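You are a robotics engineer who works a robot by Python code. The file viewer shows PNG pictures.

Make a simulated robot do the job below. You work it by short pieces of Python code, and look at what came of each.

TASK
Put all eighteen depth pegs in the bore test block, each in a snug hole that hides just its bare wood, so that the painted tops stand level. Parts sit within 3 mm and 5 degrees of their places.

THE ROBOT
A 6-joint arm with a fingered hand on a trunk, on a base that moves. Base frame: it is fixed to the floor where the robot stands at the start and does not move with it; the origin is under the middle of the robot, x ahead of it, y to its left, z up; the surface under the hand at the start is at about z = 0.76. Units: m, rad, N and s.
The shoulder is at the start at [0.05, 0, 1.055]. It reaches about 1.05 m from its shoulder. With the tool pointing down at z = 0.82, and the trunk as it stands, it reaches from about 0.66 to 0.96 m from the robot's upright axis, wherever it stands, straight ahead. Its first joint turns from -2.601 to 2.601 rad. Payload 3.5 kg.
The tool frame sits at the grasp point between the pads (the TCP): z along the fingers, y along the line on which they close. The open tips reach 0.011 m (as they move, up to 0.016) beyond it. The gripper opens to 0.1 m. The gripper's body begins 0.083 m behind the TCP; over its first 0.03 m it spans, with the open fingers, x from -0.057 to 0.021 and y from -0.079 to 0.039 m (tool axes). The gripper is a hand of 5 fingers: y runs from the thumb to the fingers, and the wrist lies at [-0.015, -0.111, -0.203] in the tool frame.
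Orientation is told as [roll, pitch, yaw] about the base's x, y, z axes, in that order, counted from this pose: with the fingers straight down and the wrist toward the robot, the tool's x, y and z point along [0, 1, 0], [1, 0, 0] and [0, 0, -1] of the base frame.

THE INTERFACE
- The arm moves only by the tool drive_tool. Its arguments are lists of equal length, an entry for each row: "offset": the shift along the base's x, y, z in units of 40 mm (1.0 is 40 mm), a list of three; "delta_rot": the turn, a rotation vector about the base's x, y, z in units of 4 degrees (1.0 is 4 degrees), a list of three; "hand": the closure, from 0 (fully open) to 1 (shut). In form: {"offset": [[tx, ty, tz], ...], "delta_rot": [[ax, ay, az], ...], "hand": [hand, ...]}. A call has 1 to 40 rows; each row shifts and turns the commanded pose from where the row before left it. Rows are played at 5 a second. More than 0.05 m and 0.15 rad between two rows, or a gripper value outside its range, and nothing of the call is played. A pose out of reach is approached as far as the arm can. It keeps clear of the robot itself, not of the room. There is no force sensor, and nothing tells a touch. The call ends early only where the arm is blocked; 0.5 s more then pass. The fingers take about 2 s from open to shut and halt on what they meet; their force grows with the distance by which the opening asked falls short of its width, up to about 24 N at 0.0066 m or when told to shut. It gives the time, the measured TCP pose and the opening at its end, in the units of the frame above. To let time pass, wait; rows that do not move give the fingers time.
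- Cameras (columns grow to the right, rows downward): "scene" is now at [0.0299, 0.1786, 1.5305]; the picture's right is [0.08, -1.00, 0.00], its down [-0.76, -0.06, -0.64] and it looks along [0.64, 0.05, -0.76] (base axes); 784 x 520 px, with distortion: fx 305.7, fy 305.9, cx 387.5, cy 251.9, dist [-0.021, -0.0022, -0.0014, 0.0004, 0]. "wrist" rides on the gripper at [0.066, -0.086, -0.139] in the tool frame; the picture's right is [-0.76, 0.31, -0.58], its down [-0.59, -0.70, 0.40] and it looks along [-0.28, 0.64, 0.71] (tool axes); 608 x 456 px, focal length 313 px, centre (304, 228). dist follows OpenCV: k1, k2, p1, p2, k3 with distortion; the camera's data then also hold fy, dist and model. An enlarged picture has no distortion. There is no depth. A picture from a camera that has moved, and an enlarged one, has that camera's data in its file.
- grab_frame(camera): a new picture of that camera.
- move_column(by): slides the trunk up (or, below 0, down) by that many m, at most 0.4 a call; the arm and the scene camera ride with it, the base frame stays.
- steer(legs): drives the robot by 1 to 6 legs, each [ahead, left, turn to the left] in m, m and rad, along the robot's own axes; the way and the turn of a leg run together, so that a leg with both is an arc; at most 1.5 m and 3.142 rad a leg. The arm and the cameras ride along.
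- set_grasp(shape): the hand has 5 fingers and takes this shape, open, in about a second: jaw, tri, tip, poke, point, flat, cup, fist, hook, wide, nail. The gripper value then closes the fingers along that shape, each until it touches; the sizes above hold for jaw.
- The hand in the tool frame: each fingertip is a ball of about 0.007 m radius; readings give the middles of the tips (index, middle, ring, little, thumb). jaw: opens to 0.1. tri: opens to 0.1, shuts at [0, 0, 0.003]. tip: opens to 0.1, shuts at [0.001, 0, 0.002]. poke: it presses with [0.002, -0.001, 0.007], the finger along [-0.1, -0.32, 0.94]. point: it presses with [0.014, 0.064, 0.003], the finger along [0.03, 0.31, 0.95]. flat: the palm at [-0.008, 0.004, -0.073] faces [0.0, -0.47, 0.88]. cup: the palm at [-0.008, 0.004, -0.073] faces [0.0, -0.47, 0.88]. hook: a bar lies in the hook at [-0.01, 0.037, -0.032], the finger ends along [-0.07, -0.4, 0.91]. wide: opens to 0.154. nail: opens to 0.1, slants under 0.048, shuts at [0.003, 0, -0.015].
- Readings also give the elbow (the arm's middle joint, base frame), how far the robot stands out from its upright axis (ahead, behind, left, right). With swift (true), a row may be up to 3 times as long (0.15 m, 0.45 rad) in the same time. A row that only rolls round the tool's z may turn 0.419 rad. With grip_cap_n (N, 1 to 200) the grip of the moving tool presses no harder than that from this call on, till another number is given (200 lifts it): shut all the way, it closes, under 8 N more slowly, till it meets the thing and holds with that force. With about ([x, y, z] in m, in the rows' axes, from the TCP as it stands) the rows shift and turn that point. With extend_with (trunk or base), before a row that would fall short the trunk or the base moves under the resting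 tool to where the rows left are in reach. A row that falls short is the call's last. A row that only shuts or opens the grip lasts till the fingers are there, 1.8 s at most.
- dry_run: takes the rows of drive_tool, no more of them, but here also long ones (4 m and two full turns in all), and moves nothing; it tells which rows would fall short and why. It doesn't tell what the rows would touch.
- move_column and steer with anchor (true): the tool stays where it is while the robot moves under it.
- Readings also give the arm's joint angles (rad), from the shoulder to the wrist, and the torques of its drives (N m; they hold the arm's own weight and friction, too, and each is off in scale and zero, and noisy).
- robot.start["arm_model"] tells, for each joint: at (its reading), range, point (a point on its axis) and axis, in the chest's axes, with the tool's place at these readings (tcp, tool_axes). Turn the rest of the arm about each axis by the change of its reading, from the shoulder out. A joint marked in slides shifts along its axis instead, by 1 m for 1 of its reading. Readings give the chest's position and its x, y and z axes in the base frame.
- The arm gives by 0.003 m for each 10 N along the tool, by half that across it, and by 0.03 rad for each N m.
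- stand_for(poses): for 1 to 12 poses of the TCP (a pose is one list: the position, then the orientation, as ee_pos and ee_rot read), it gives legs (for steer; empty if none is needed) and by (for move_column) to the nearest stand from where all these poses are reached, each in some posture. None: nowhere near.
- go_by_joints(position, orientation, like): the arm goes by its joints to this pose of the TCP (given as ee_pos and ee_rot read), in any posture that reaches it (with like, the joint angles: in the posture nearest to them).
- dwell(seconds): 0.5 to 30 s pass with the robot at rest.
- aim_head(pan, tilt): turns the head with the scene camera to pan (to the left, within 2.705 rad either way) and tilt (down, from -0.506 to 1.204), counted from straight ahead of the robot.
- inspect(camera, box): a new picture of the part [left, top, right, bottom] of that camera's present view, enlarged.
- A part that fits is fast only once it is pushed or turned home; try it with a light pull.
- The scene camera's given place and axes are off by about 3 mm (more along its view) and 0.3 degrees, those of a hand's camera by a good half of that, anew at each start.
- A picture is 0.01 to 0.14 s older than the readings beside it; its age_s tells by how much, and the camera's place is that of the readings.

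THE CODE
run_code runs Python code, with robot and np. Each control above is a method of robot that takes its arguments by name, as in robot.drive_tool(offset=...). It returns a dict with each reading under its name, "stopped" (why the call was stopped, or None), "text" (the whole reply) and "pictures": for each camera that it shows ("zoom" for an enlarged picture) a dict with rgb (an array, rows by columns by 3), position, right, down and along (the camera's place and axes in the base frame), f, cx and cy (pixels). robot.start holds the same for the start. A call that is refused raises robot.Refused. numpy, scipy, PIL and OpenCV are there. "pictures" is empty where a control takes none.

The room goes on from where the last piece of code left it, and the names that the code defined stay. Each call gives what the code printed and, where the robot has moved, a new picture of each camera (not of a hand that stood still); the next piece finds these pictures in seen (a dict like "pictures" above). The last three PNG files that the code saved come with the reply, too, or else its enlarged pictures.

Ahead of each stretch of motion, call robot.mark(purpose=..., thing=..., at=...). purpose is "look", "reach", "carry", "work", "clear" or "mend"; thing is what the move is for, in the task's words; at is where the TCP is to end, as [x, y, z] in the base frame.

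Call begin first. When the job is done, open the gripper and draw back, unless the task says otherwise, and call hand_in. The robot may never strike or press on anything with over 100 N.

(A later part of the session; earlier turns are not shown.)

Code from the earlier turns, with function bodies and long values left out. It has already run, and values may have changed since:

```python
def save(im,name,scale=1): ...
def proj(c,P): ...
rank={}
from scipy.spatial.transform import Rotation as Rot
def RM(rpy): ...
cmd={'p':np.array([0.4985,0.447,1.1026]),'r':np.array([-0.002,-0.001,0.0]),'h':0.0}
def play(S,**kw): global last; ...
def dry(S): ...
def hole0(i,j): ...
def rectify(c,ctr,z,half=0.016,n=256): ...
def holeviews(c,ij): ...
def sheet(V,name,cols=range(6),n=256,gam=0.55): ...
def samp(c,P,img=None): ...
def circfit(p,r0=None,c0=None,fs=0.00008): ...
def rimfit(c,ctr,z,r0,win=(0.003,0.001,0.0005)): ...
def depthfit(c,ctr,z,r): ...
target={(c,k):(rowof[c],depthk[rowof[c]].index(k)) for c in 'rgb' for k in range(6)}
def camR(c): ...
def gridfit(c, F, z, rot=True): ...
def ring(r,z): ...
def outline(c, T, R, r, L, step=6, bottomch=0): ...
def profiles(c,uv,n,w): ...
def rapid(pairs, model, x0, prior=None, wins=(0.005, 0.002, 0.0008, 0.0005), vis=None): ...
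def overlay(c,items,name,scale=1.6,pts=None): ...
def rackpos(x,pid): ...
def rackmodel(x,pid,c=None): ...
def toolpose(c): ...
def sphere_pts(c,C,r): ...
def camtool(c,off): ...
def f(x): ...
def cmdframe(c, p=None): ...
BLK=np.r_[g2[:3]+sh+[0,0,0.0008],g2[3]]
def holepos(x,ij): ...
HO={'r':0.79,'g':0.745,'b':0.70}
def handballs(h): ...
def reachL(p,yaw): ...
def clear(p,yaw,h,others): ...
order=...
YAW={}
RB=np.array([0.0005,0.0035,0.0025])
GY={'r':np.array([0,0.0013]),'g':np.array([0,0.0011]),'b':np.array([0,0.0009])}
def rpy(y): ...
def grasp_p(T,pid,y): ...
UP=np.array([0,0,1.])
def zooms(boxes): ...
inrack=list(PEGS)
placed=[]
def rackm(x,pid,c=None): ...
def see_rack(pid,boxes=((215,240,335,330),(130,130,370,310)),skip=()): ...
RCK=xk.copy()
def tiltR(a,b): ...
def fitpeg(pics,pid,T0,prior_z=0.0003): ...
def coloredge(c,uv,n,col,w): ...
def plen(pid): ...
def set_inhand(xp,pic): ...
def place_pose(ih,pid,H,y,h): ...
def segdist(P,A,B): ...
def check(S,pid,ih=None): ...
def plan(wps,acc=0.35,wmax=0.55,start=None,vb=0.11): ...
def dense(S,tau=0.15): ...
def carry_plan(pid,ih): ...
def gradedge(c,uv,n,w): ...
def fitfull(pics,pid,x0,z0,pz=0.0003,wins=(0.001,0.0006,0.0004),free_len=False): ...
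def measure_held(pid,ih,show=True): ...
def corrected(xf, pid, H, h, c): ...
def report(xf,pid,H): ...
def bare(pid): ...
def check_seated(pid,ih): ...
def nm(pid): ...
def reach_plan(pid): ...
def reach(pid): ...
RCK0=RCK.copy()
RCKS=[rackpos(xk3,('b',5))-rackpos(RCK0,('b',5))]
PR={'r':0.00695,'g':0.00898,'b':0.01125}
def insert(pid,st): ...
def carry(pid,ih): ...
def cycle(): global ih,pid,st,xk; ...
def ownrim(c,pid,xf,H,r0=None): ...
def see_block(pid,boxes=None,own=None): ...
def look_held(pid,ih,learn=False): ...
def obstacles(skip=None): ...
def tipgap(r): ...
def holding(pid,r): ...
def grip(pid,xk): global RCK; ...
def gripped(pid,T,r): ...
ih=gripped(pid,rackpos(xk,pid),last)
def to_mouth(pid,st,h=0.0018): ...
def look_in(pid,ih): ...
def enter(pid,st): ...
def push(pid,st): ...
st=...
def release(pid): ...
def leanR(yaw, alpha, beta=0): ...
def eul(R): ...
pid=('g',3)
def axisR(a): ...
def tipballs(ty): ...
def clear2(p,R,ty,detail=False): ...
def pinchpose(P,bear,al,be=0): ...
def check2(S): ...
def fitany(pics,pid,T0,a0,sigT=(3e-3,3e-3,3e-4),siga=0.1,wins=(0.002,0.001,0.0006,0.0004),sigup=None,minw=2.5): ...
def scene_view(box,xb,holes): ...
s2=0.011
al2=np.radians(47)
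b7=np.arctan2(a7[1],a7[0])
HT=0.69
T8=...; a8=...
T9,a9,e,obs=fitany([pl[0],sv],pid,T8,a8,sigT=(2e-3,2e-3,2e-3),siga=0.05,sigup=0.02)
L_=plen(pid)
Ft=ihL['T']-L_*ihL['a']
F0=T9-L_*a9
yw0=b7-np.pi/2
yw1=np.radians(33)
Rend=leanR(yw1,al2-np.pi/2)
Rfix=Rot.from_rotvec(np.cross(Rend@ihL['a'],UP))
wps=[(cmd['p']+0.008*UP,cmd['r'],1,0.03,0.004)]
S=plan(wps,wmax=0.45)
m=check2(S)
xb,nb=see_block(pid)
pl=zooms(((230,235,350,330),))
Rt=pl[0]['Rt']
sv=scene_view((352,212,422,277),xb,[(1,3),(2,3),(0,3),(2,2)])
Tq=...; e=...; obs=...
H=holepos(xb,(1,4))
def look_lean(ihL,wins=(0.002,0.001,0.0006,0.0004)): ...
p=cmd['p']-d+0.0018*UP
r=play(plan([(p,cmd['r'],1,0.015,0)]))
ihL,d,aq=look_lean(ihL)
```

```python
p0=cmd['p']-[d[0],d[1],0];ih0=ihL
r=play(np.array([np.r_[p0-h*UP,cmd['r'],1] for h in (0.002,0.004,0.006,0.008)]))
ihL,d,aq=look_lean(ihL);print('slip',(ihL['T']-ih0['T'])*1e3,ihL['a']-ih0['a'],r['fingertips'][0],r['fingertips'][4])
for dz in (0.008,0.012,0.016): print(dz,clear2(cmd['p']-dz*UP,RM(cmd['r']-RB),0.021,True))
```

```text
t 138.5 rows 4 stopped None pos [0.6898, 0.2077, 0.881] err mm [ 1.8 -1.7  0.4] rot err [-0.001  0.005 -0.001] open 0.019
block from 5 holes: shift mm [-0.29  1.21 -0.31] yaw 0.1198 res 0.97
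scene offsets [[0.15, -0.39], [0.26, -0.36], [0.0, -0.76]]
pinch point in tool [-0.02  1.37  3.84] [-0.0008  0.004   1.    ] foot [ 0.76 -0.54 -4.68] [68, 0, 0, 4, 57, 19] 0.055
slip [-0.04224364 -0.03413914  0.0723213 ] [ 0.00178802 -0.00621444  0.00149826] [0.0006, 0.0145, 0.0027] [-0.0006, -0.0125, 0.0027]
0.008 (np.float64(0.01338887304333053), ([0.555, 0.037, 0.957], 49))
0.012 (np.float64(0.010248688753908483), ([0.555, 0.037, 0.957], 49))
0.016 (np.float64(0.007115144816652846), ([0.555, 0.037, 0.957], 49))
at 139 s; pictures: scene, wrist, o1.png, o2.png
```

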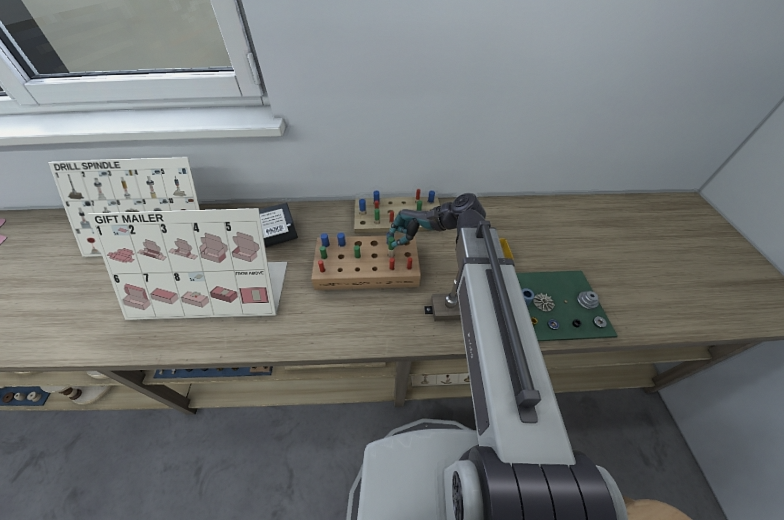

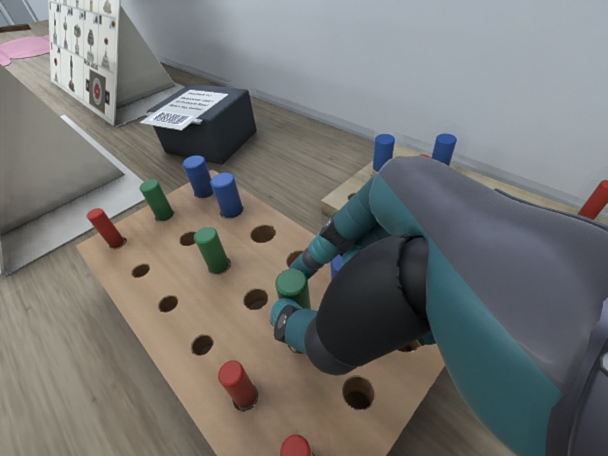

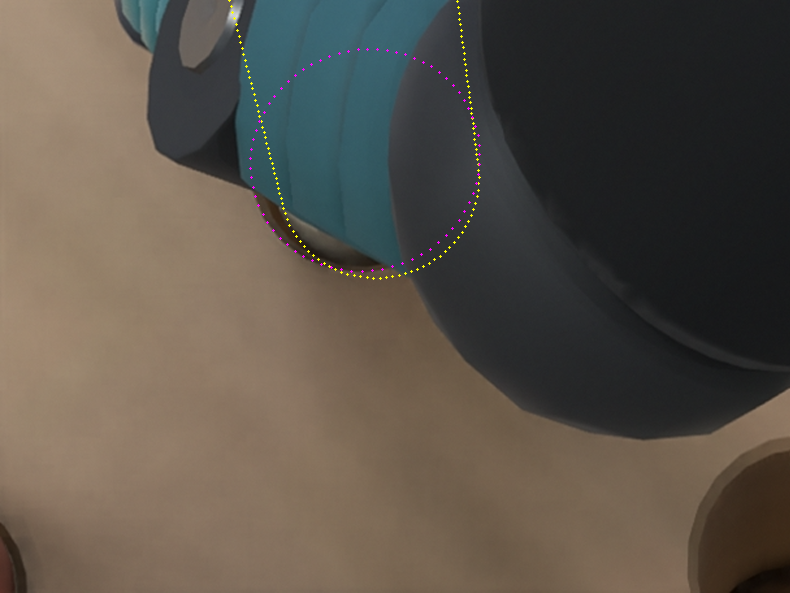

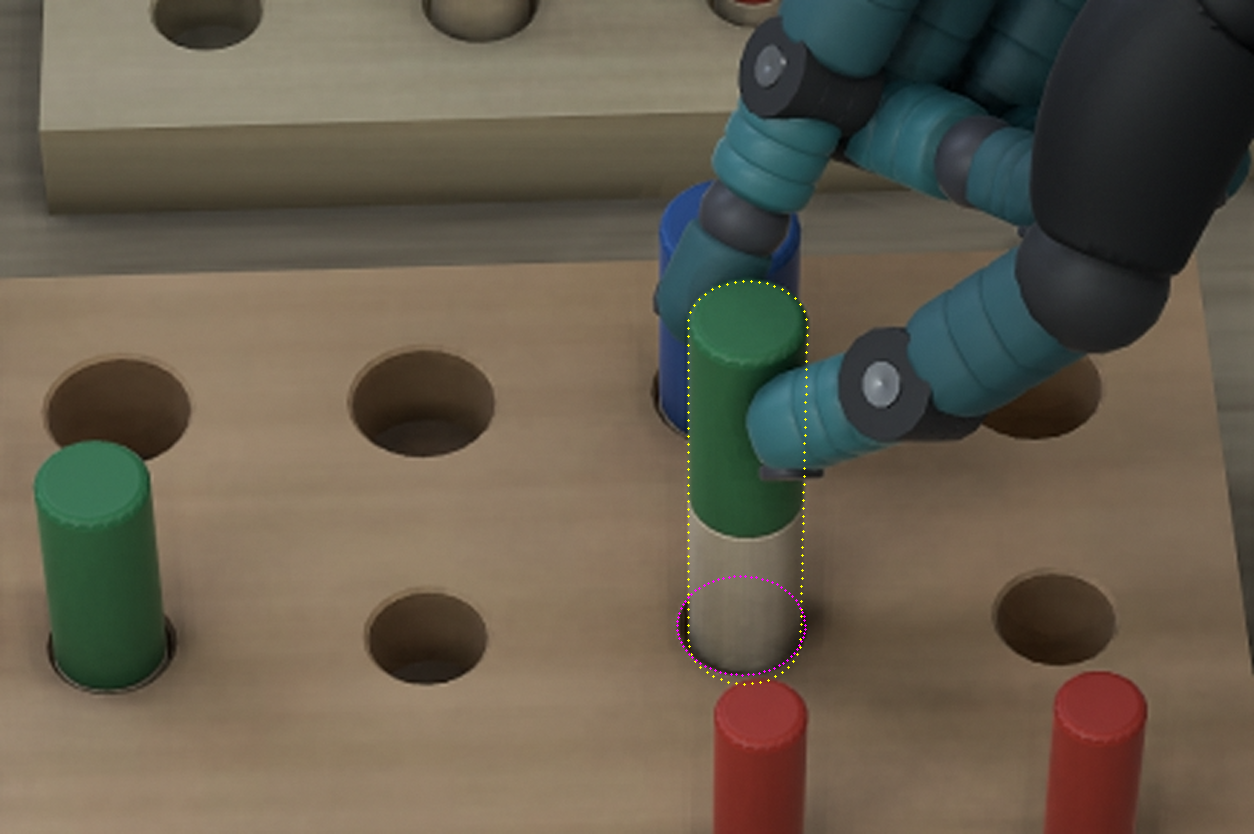

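```python
p=cmd['p']+[-0.0004,0.0004,-0.0115]
r=play(plan([(p,cmd['r'],1,0.025,0)]))
ih0=ihL;ihL,d,aq=look_lean(ihL);print('slip',(ihL['T']-ih0['T'])*1e3)
assert d[2]<-0.013 and np.linalg.norm(ihL['T']-ih0['T'])<0.002
robot.mark(purpose='clear',thing=nm(pid),at=cmd['p'].tolist())
r=play(np.array([np.r_[cmd['p'],cmd['r'],0.70]]*2));print(r['fingertips'][0],r['fingertips'][4])
sv=robot.inspect(camera='scene',box=[352,215,422,277])['pictures']['zoom'];save(sv['rgb'],'o2.png',1.6)
```

```text
t 139.6 rows 3 stopped None pos [0.6888, 0.2077, 0.8694] err mm [ 1.2 -2.1  0.3] rot err [-0.004  0.004 -0.001] open 0.019
block from 5 holes: shift mm [-0.62  1.07  0.76] yaw 0.1198 res 1.62
scene offsets [[-0.4, -0.28], [-0.36, -0.27], [-0.55, -0.5]]
pinch point in tool [0.01 1.38 3.8 ] [0.0013 0.0036 1.    ] foot [  0.55   0.03 -17.21] [69, 0, 0, 0, 56, 8] 0.053
slip [ 0.02699833  0.01438217 -0.03260248]
t 141.5 rows 2 stopped None pos [0.6889, 0.2076, 0.8695] err mm [ 1.3 -2.2  0.4] rot err [-0.004  0.004 -0.001] open 0.0324
[0.0009, 0.0215, 0.0044] [-0.0001, -0.0232, 0.0023]
at 141 s; pictures: scene, wrist, o1.png, o2.png
```

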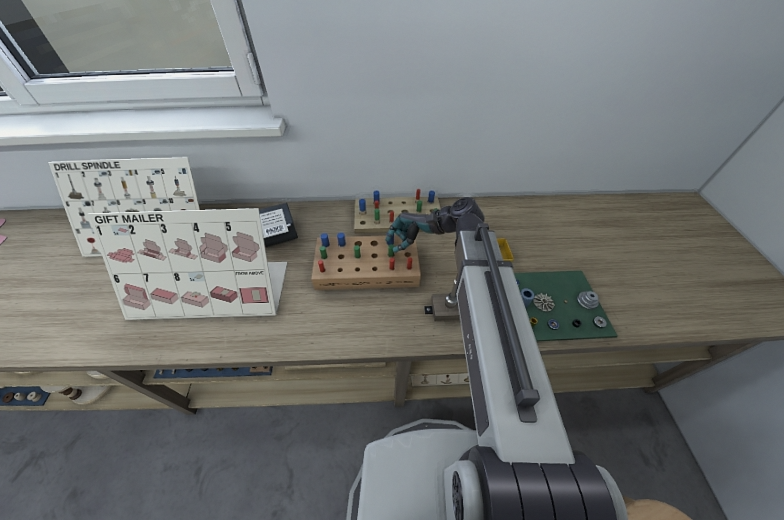

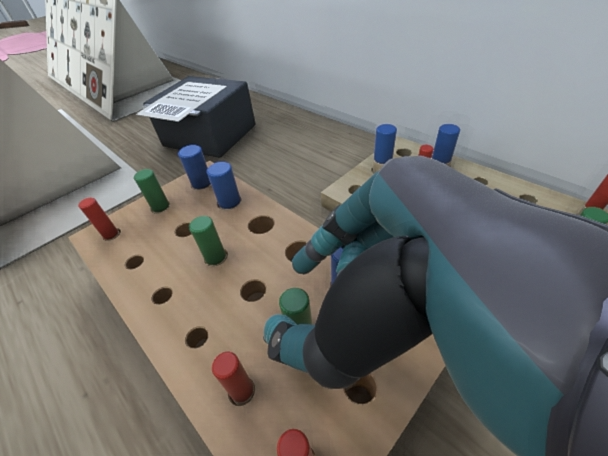

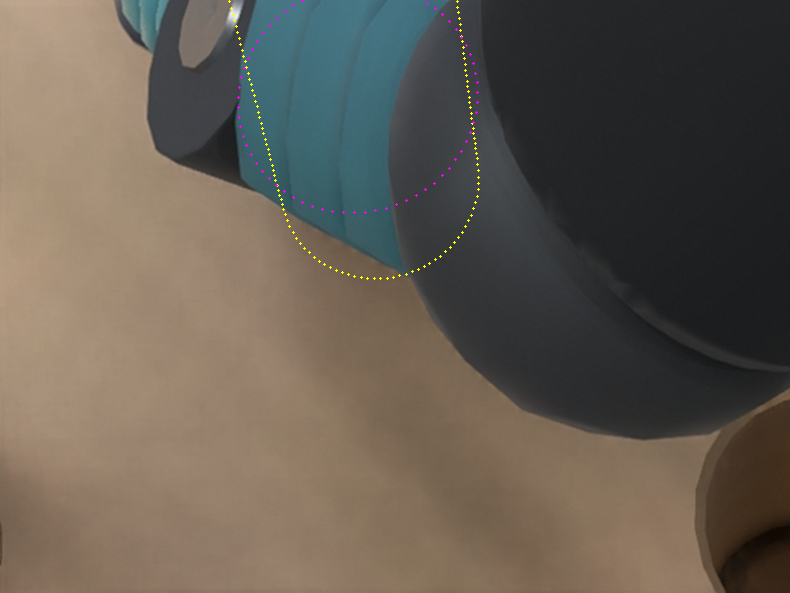

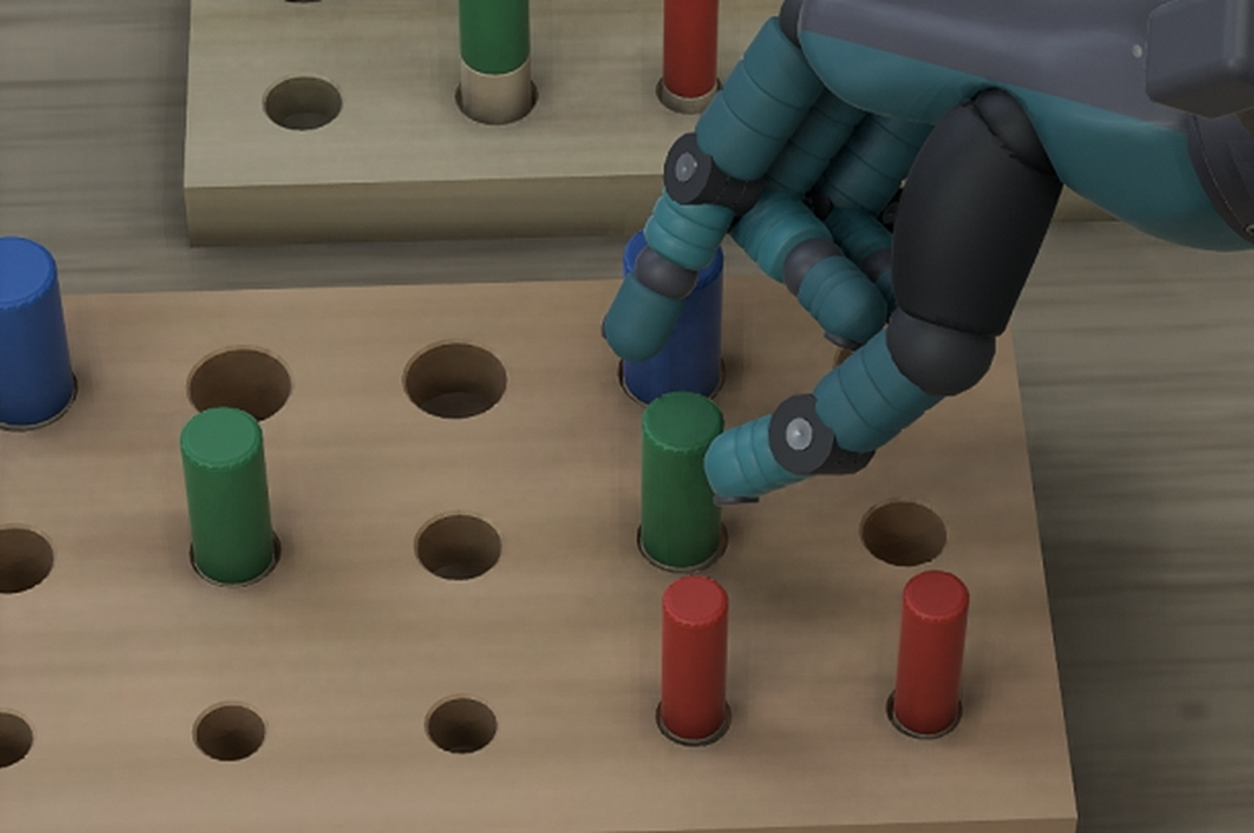

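```python
placed.append(('g',3))
def handballs(h):
    ty=0.0565-0.0485*h
    B=[(0,-ty,0.0026,0.008),(0,-ty-0.006,-0.008,0.009),(0,-ty-0.011,-0.018,0.0105),(-0.001,-ty*0.6-0.024,-0.031,0.0105),(-0.002,-0.04,-0.044,0.013)]
    for x_ in (0.009,-0.009): B+=[(x_,ty,0.0044,0.007),(x_,ty+0.007,-0.012,0.008),(x_,ty+0.02,-0.035,0.010)]
    B+=[(-0.027,0.033,-0.033,0.0095),(-0.027,0.018,-0.033,0.008),(-0.027,0.004,-0.033,0.008),(-0.045,0.024,-0.042,0.0095),(-0.047,0.03,-0.08,0.01)]
    return np.array(B)
pid=('b',2);YAW[pid]=(np.radians(-15),np.radians(-35))
y=YAW[pid][0];pg=grasp_p(rackpos(RCK,pid),pid,y)
pv=pg+[-0.025,-0.012,0.075]
S=plan([(cmd['p']+0.04*UP,cmd['r'],cmd['h'],0.1,0.025),(pv,rpy(y),cmd['h'],0.15,0)],wmax=0.6);m=check2(S);assert m>0.004;print(dry(S))
robot.mark(purpose='reach',thing=nm(pid),at=pg.tolist())
r=play(S)
r=robot.set_grasp(shape='tri');cmd['h']=0.0;print(r['fingertips'])
S=plan([(pg+0.045*UP,rpy(y),0.6,0.035,0.012),(pg+0.025*UP,rpy(y),HO['b'],0.04,0),(pg,rpy(y),HO['b'],0.05,0)]);m=check(S,None);print(len(S));assert m[0]>0.003
r=play(S,grip_cap_n=6);print(r['fingertips'])
xk,pics=see_rack(pid,boxes=((225,250,335,335),(120,140,360,320),(130,300,400,456)))
print('peg top in tool mm',(pics[0]['Rt'].T@(rackpos(xk,pid)-cmd['p'])*1e3).round(2))
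overlay(pics[0],[rackm(xk,p)[:4] for p in inrack],'o1.png',1.25);
```

```text
clear (np.float64(0.008420992393350039), ([0.687, 0.211, 0.858], 0)) reach 0.552 0.728
every row is in reach
fingertips at the last pose, as now bent (base frame): [[0.901, 0.309, 0.902], [0.865, 0.309, 0.941], [0.858, 0.295, 0.947], [0.857, 0.286, 0.955], [0.859, 0.319, 0.903]]
t 144.6 rows 13 stopped None pos [0.8792, 0.3114, 0.9065] err mm [-0.1 -3.6  0.1] rot err [ 0.003 -0.002 -0.001] open 0.0324
[[0.0076, 0.0542, -0.0002], [-0.0091, 0.0536, 0.0051], [-0.0228, -0.0159, -0.0413], [-0.0327, -0.0162, -0.0492], [0.0002, -0.0554, 0.0024]]
clear hand 3.8 peg 1000.0 mm, reach 0.727..0.753
12
t 148.4 rows 12 stopped None pos [0.9056, 0.3249, 0.8309] err mm [ 1.3 -2.1 -0.5] rot err [ 0.    -0.002 -0.003] open 0.0282
[[0.0094, 0.0214, 0.0031], [-0.009, 0.0224, 0.0039], [-0.0228, -0.0159, -0.0413], [-0.0327, -0.0162, -0.0492], [-0.0002, -0.0223, 0.0025]]
rack shift mm [-0.01  0.07 -0.03] yaw 0.1193 n 329 med 0.068 tool rpy [ 0.0009  0.0024 -0.2617]
peg top in tool mm [ 0.97  0.45 -6.47]
at 148 s; pictures: scene, wrist, o1.png
```

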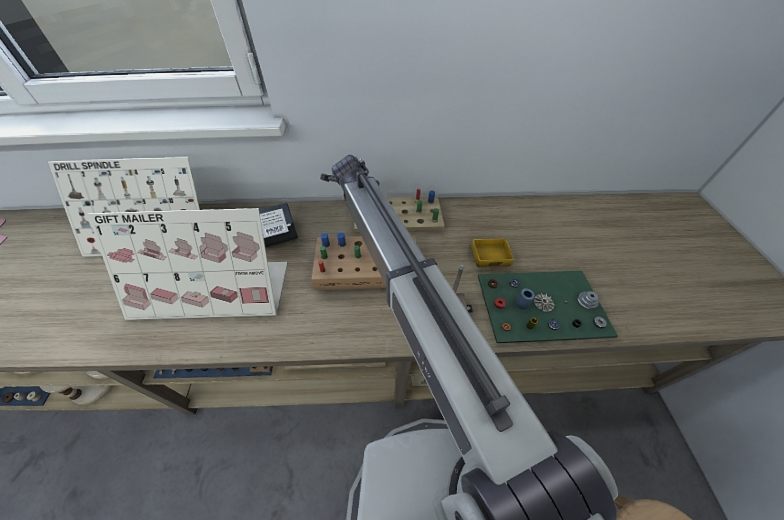

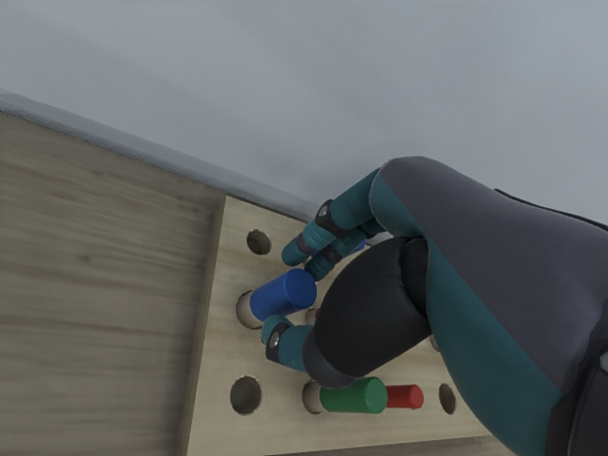

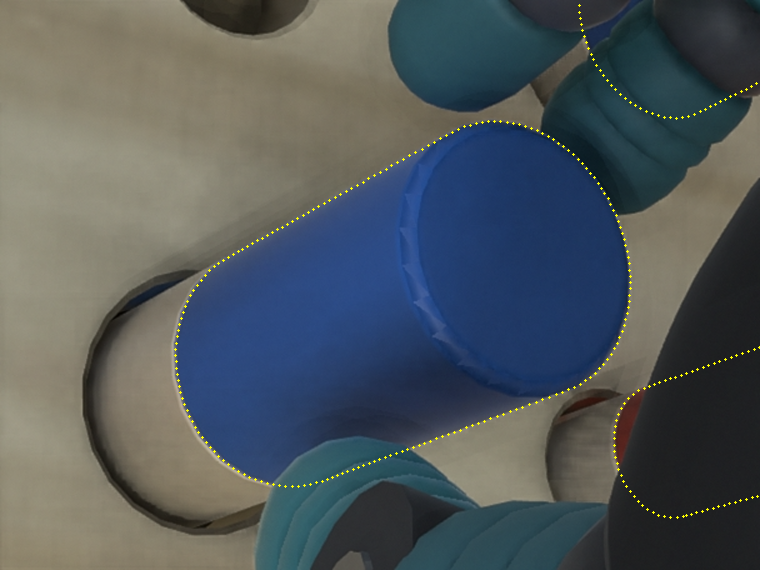

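```python
def grip(pid,xk):
    global RCK
    T=rackpos(xk,pid);RCKS.append(T-rackpos(RCK0,pid));RCK=RCK0+np.r_[np.mean(RCKS[-6:],0),0]
    pg=grasp_p(T,pid,YAW[pid][0]);d=pg-cmd['p'];rows=[];p=cmd['p'].copy()
    assert np.linalg.norm(d)<0.004,d
    if np.linalg.norm(d[:2])>0.0008:
        p[:2]=pg[:2];rows.append(np.r_[p,cmd['r'],cmd['h']])
    rows+=[np.r_[p,cmd['r'],1.0]]*3
    r=play(np.array(rows),grip_cap_n=6)
    return gripped(pid,T,r)
GY['b']=np.array([0.0006,0.0007])
def cycle():
    global pid,st,xk,ih
    for k in range(2):
        if np.linalg.norm(st['d'][:2])>0.0015 or np.linalg.norm(st['xf'][3:5])>np.radians(2.5): st=to_mouth(pid,st)
    assert np.linalg.norm(st['d'][:2])<=0.0015
    ok,st=enter(pid,st);assert ok,'entry'
    assert push(pid,st),'push'
    assert release(pid),'release'
    k=order.index(pid)+1
    if k==len(order): return
    pid=order[k];print('----',pid,rank[pid],'->',target[pid])
    xk,pics=reach(pid)
    ih=grip(pid,xk)
    st=carry(pid,ih)
ih=grip(pid,xk)
st=carry(pid,ih)
```

```text
t 149.9 rows 3 stopped None pos [0.9055, 0.3249, 0.8309] err mm [ 1.2 -2.1 -0.5] rot err [ 0.    -0.002 -0.003] open 0.0165
gripped: top in tool [-0.42  0.71 -6.52] axis [-0.012 -0.002 -1.   ] 139 0.045
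tip gap 0.031
clear hand 22.7 peg 16.9 mm, reach 0.566..0.754
t 153.2 rows 14 stopped None pos [0.7437, 0.1665, 0.8865] err mm [ 1.4 -1.5  1.3] rot err [ 0.    -0.    -0.001] open 0.0169
own rim (array([-1.01,  0.77]), np.float64(-0.04), np.int64(68))
block from 3 holes: shift mm [-0.9   0.31 -0.93] yaw 0.1203 res 0.33
foot mm [ 0.18 -0.37  5.52] top [ 0.94 -0.65 75.41] tilt deg [0.23 0.63]
held: top in tool [-0.08  0.91 -7.1 ] axis [-0.002  0.007 -1.   ] 203 0.026
at 153 s; pictures: scene, wrist, held.png
```

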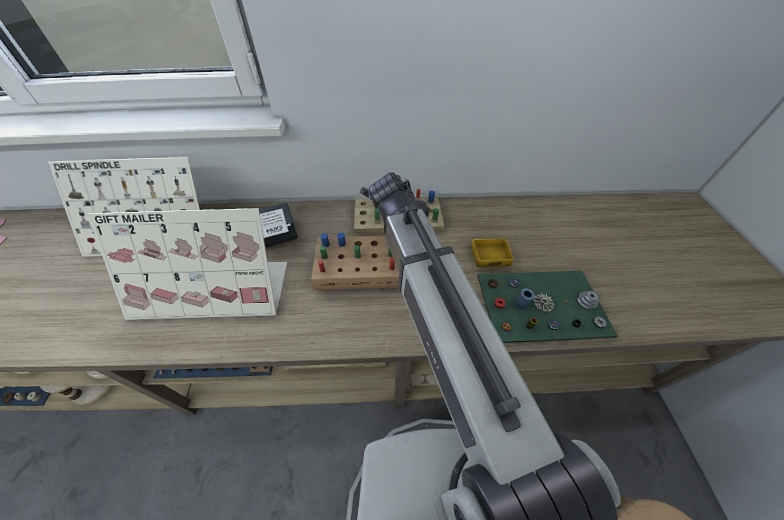

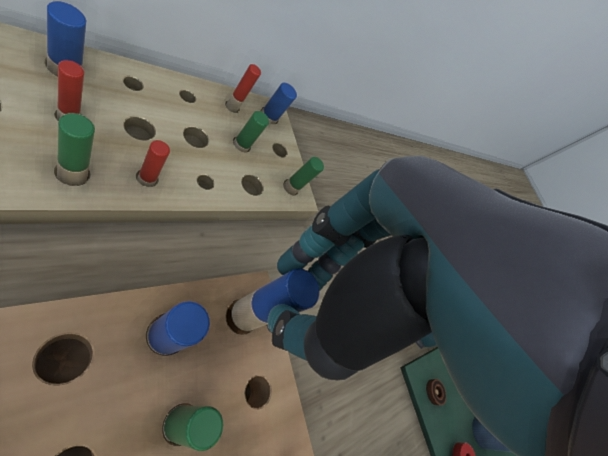

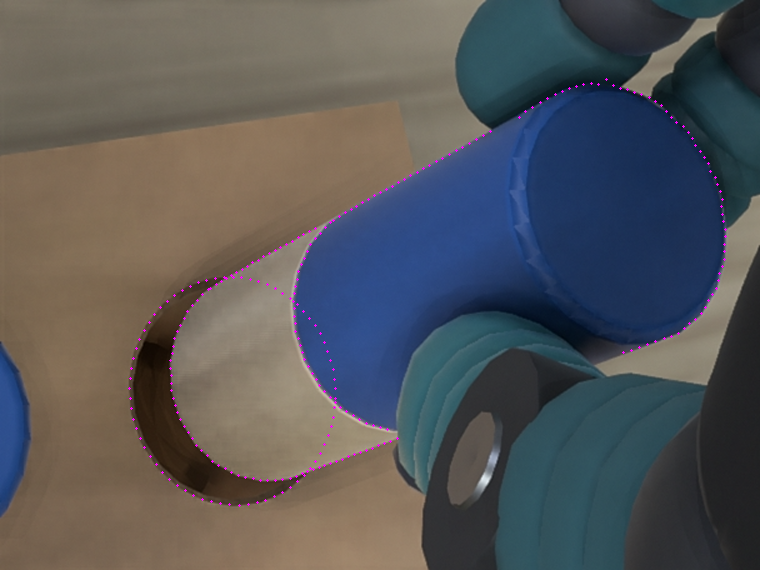

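```python
cycle()
```

```text
t 154.3 rows 4 stopped None pos [0.7433, 0.1676, 0.8758] err mm [ 1.2 -0.7  1.1] rot err [ 0.    -0.    -0.001] open 0.0159
in hand [-0.11  0.03 -7.25] [ 0.005 -0.016 -1.   ] slip mm [-0.03 -0.88 -0.15] 131 0.028 OK
foot mm [-0.49 -0.22 -4.97] top [-0.78  0.65 64.92] tilt deg [-0.71 -0.24]
tip gap 0.0313
t 155.4 rows 4 stopped None pos [0.7456, 0.1655, 0.8501] err mm [ 2.8 -2.3  0.4] rot err [-0.001 -0.006 -0.001] open 0.0159
in hand [-0.2   0.27 -7.02] [ 0.01  -0.007 -1.   ] slip mm [-0.02  0.14  0.1 ] 114 0.04 OK
block from 2 holes: shift mm [-0.65  0.14 -0.96] yaw 0.1189 res 0.2
in: top over block mm [ 0.63 -0.38 39.91] tilt [-0.33  0.26]
tip gap 0.0312
t 157.1 rows 1 stopped None pos [0.7455, 0.1655, 0.8503] err mm [ 2.7 -2.3  0.6] rot err [ 0.001 -0.006 -0.001] open 0.0279
block from 2 holes: shift mm [-0.57  0.18 -1.13] yaw 0.1189 res 0.21
released: top over block mm [ 0.18 -1.27 39.24] tilt [0.4  0.25] 115 0.042
---- ('g', 2) (0, 1) -> (1, 5)
clear hand 3.4 peg 1000.0 mm, reach 0.566..0.717
t 160.0 rows 12 stopped None pos [0.8631, 0.2716, 0.8333] err mm [ 2.7 -1.6  1.8] rot err [-0.    -0.    -0.002] open 0.0241
rack shift mm [ 0.23 -0.75 -1.02] yaw 0.1208 n 390 med 0.094 tool rpy [-0.0016  0.0003 -0.6117]
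peg top in tool mm [-0.79  1.82 -5.48]
t 161.5 rows 3 stopped None pos [0.8629, 0.2714, 0.8331] err mm [ 2.5 -1.8  1.6] rot err [-0.    -0.    -0.002] open 0.0109
gripped: top in tool [-2.65  1.18 -5.46] axis [-0.033  0.008 -0.999] 123 0.045
tip gap 0.026
clear hand 16.8 peg 17.2 mm, reach 0.527..0.719
t 165.0 rows 15 stopped None pos [0.6951, 0.1622, 0.8877] err mm [ 1.9 -1.2  1.4] rot err [ 0.001  0.005 -0.   ] open 0.0139
own rim (array([0.32, 1.03]), np.float64(-0.04), np.int64(67))
block from 3 holes: shift mm [ 0.43  0.52 -0.97] yaw 0.1189 res 0.36
foot mm [0.49 1.43 5.49] top [-1.98 -2.27 75.24] tilt deg [ 3.04 -2.02]
held: top in tool [-3.59  1.08 -5.82] axis [-0.072  0.002 -0.997] 184 0.031
at 165 s; pictures: scene, wrist, entered.png, in.png, held.png
```

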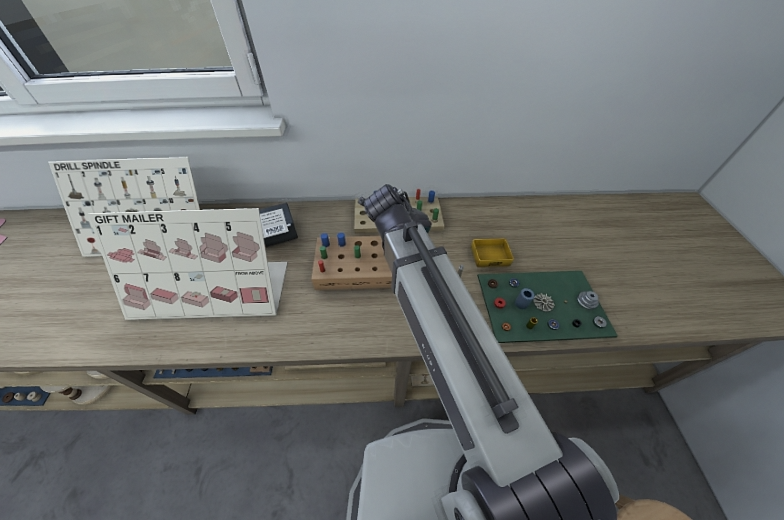

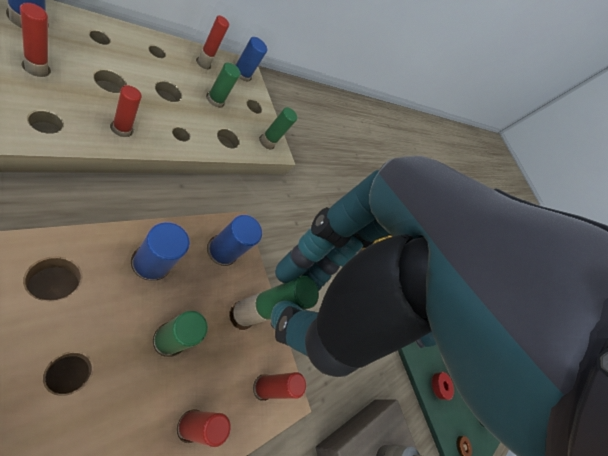

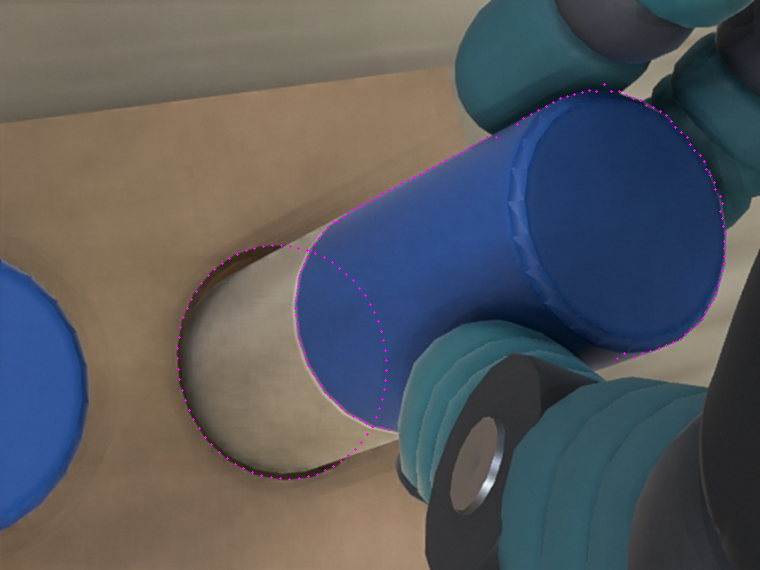

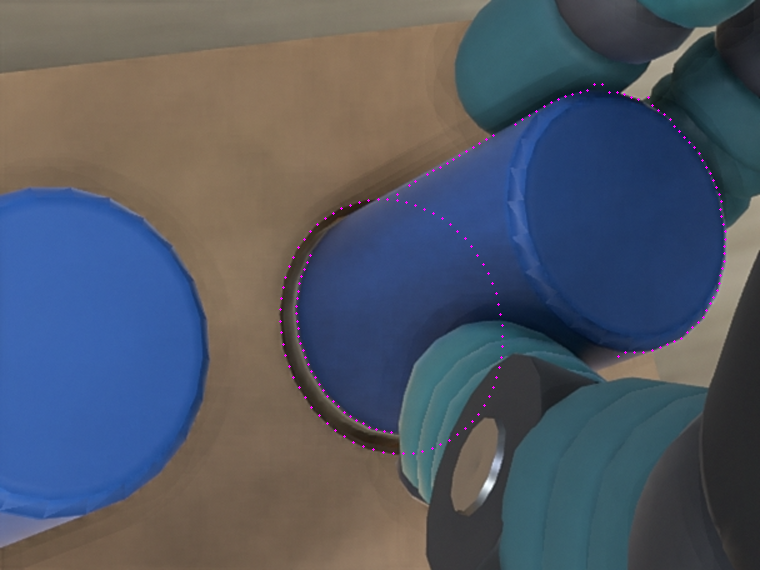

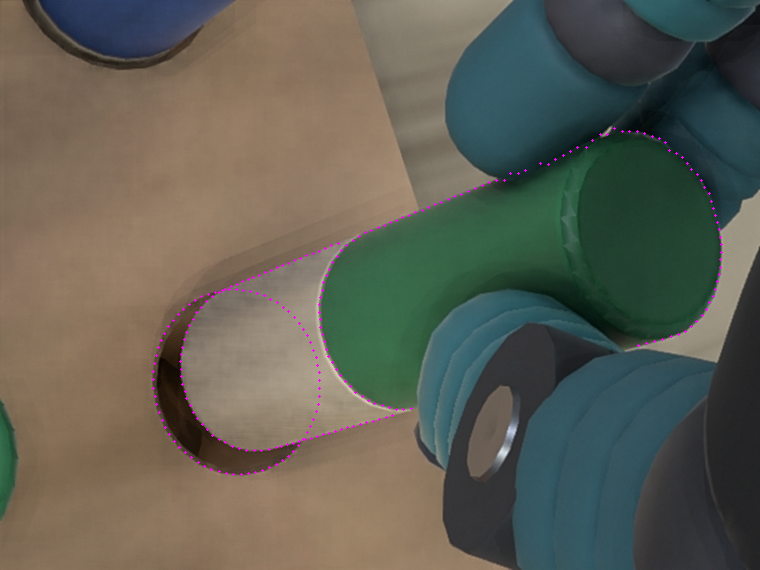

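```python
GY['g']=np.array([0.0002,0.0012]);GY['r']=np.array([0.0,0.0008]);BLK[2]-=0.0003
cycle()
```

```text
t 166.1 rows 3 stopped None pos [0.6959, 0.1641, 0.8841] err mm [ 0.9 -1.3  1.6] rot err [-0.005 -0.003  0.001] open 0.0142
own rim (array([-0.09,  0.33]), np.float64(-0.05), np.int64(64))
block from 3 holes: shift mm [-0.04 -0.22 -0.94] yaw 0.1201 res 1.02
foot mm [0.45 0.12 2.16] top [ 0.47  1.14 72.05] tilt deg [-0.83  0.02]
held: top in tool [-3.32  0.87 -5.9 ] axis [-0.066  0.001 -0.998] 184 0.031
t 167.1 rows 3 stopped None pos [0.6965, 0.1644, 0.8759] err mm [ 2.  -0.9  0.6] rot err [-0.003 -0.003  0.001] open 0.01
in hand [-3.49  1.   -5.06] [-0.061 -0.004 -0.998] slip mm [-0.17  0.14  0.84] 116 0.038 OK
foot mm [ 0.37 -0.43 -5.08] top [ 0.26  1.68 64.78] tilt deg [-1.73 -0.09]
tip gap 0.0255
t 168.4 rows 4 stopped None pos [0.6966, 0.1614, 0.8514] err mm [ 2.4 -2.4  0.9] rot err [-0.    -0.003 -0.001] open 0.0106
in hand [-3.38  0.96 -5.59] [-0.047 -0.003 -0.999] slip mm [-0.39  0.57  0.23] 90 0.041 OK
block from 2 holes: shift mm [-0.45  0.07 -0.45] yaw 0.1198 res 0.36
in: top over block mm [ 0.15 -0.87 39.39] tilt [-0.05  0.54]
tip gap 0.0255
t 170.1 rows 1 stopped None pos [0.6966, 0.1615, 0.8512] err mm [ 2.4 -2.3  0.7] rot err [-0.    -0.003 -0.001] open 0.0255
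block from 2 holes: shift mm [-0.44 -0.03 -0.22] yaw 0.1198 res 0.24
released: top over block mm [-0.22 -1.36 39.14] tilt [0.39 0.21] 94 0.036
---- ('r', 2) (2, 4) -> (0, 1)
clear hand 4.0 peg 1000.0 mm, reach 0.527..0.773
t 173.6 rows 15 stopped None pos [0.9794, 0.1344, 0.8322] err mm [ 1.8 -1.1  0.8] rot err [-0.002 -0.006  0.001] open 0.0215
rack shift mm [ 0.05 -0.62 -0.44] yaw 0.1189 n 297 med 0.094 tool rpy [-0.001  -0.0008 -0.5214]
peg top in tool mm [-0.52  1.15 -6.05]
t 175.1 rows 3 stopped None pos [0.9794, 0.1345, 0.8321] err mm [ 1.8 -1.   0.7] rot err [-0.002 -0.006  0.001] open 0.0103
gripped: top in tool [ 0.25  2.68 -6.05] axis [ 0.005  0.026 -1.   ] 76 0.047
tip gap 0.0234
clear hand 16.6 peg 17.9 mm, reach 0.551..0.775
t 179.7 rows 21 stopped None pos [0.6214, 0.354, 0.8857] err mm [ 3.  -0.9  0.3] rot err [ 0.001 -0.004  0.001] open 0.0108
own rim (array([0.15, 1.37]), np.float64(0.0), np.int64(68))
block from 3 holes: shift mm [ 0.25  1.17 -0.42] yaw 0.119 res 0.21
foot mm [-0.52  1.47  5.72] top [ 2.89 -1.1  75.49] tilt deg [2.11 2.79]
held: top in tool [ 1.49  4.37 -7.2 ] axis [-0.012  0.066 -0.998] 168 0.025
at 180 s; pictures: scene, wrist, entered.png, in.png, held.png
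```

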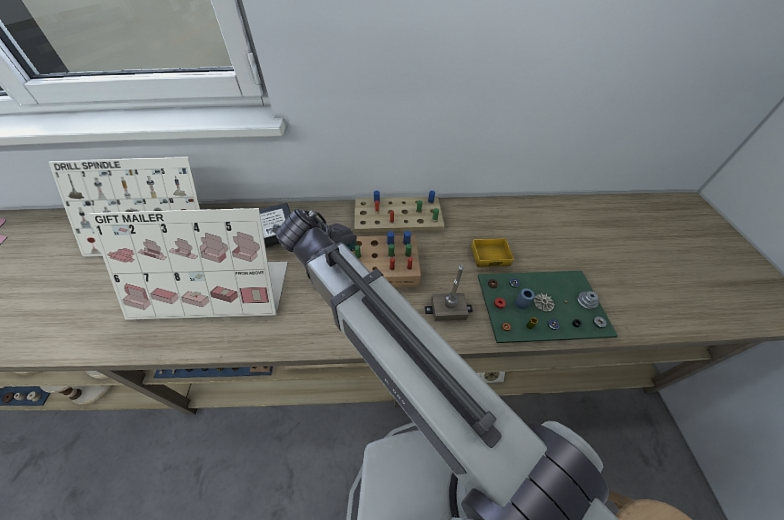

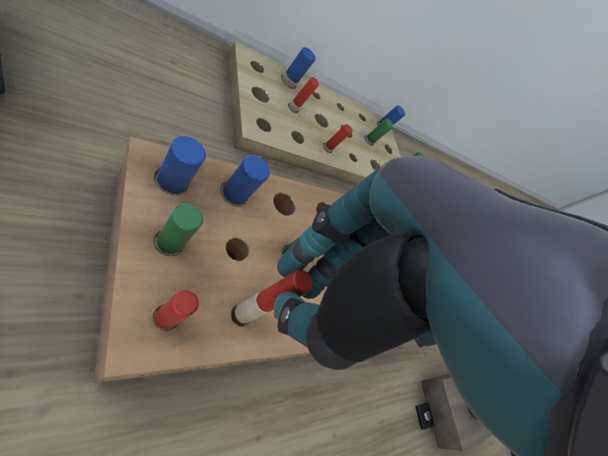

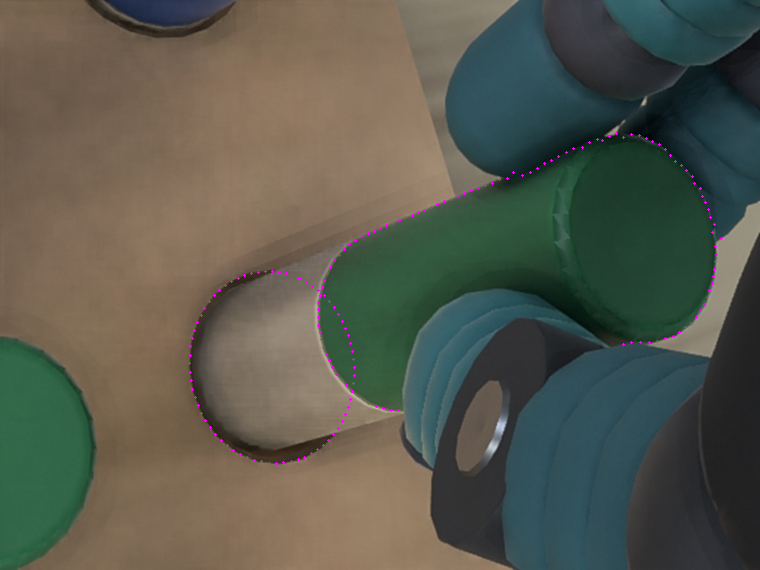

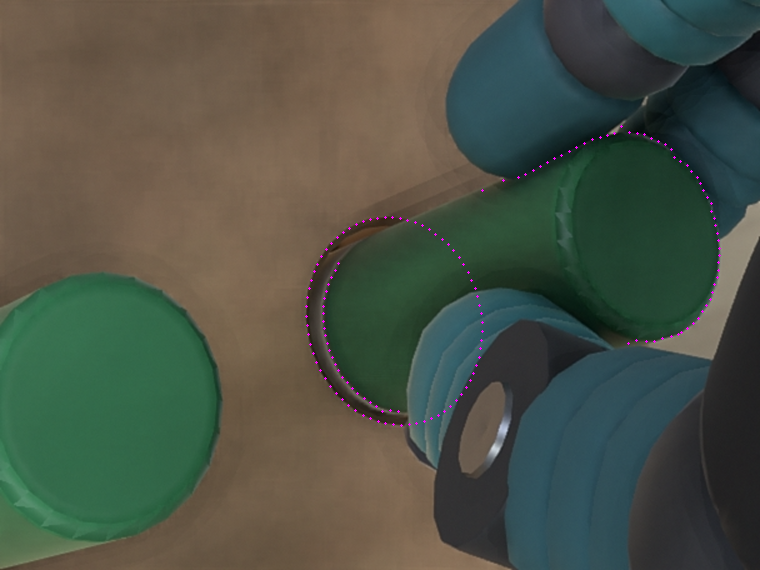

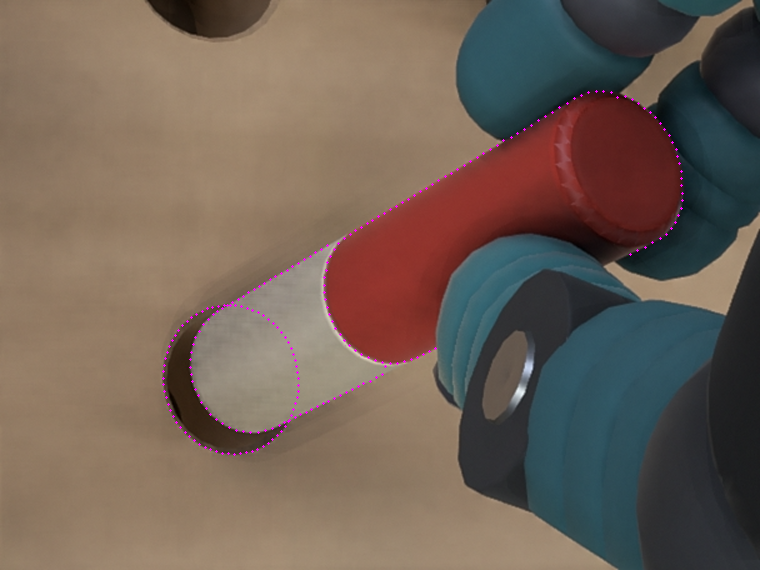

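```python
cycle()
```

```text
t 180.5 rows 3 stopped None pos [0.6171, 0.3543, 0.8812] err mm [ 1.2 -1.5 -0.1] rot err [-0.004  0.003  0.002] open 0.0107
own rim (array([0.91, 0.57]), np.float64(0.01), np.int64(73))
block from 3 holes: shift mm [0.81 0.65 0.21] yaw 0.1188 res 0.59
foot mm [-0.43  0.08  1.16] top [-0.77  0.64 71.06] tilt deg [-0.47 -0.28]
held: top in tool [ 1.47  4.13 -7.22] axis [-0.012  0.057 -0.998] 169 0.025
t 181.5 rows 3 stopped None pos [0.6188, 0.3532, 0.8763] err mm [ 2.5 -2.5  1.1] rot err [-0.003 -0.001  0.001] open 0.0107
in hand [ 1.5   4.06 -7.22] [-0.01   0.055 -0.998] slip mm [ 0.03 -0.07 -0.01] 106 0.032 OK
foot mm [ 0.41 -0.28 -5.01] top [ 0.14  0.44 64.89] tilt deg [-0.59 -0.22]
tip gap 0.0206
t 182.7 rows 4 stopped None pos [0.6174, 0.3539, 0.8515] err mm [ 1.2 -1.4  1.3] rot err [-0.003 -0.006  0.002] open 0.0107
in hand [ 1.55  4.02 -7.41] [-0.01   0.056 -0.998] slip mm [ 0.06 -0.03 -0.19] 105 0.032 OK
block from 2 holes: shift mm [ 0.33  0.47 -0.05] yaw 0.1195 res 0.06
in: top over block mm [ 0.01  0.28 40.19] tilt [ 0.08 -0.14]
tip gap 0.0206
t 184.2 rows 1 stopped None pos [0.6173, 0.3539, 0.8514] err mm [ 1.1 -1.4  1.2] rot err [-0.003 -0.005  0.001] open 0.0214
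block from 2 holes: shift mm [0.44 0.45 0.03] yaw 0.1195 res 0.04
released: top over block mm [ 1.38 -1.49 38.16] tilt [1.24 0.72] 133 0.054
---- ('b', 1) (2, 1) -> (2, 2)
clear hand 2.7 peg 1000.0 mm, reach 0.549..0.797
t 187.9 rows 17 stopped None pos [0.9612, 0.2814, 0.8256] err mm [ 1.6 -2.2  0.4] rot err [-0.002 -0.005  0.001] open 0.0292
rack shift mm [ 0.15  0.04 -0.66] yaw 0.1213 n 280 med 0.067 tool rpy [-0.0051  0.0006 -0.433 ]
peg top in tool mm [ 0.67  0.82 -5.84]
t 189.4 rows 3 stopped None pos [0.9611, 0.2816, 0.8256] err mm [ 1.5 -2.   0.4] rot err [-0.002 -0.005  0.001] open 0.018
gripped: top in tool [ 0.54  1.39 -6.38] axis [-0.02   0.009 -1.   ] 123 0.047
tip gap 0.031
clear hand 15.3 peg 15.5 mm, reach 0.607..0.797
t 192.6 rows 14 stopped None pos [0.7252, 0.3145, 0.8783] err mm [ 1.2 -2.  -0.7] rot err [-0.    -0.002 -0.002] open 0.0181
own rim (array([ 0.6, -0.2]), np.float64(0.04), np.int64(66))
block from 2 holes: shift mm [ 0.47 -0.05  0.31] yaw 0.1201 res 0.58
foot mm [-0.45  1.85  3.7 ] top [-0.03  0.04 67.57] tilt deg [1.62 0.37]
held: top in tool [ 0.74  1.37 -6.36] axis [-0.029  0.019 -0.999] 199 0.035
at 193 s; pictures: scene, wrist, entered.png, in.png, held.png
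```

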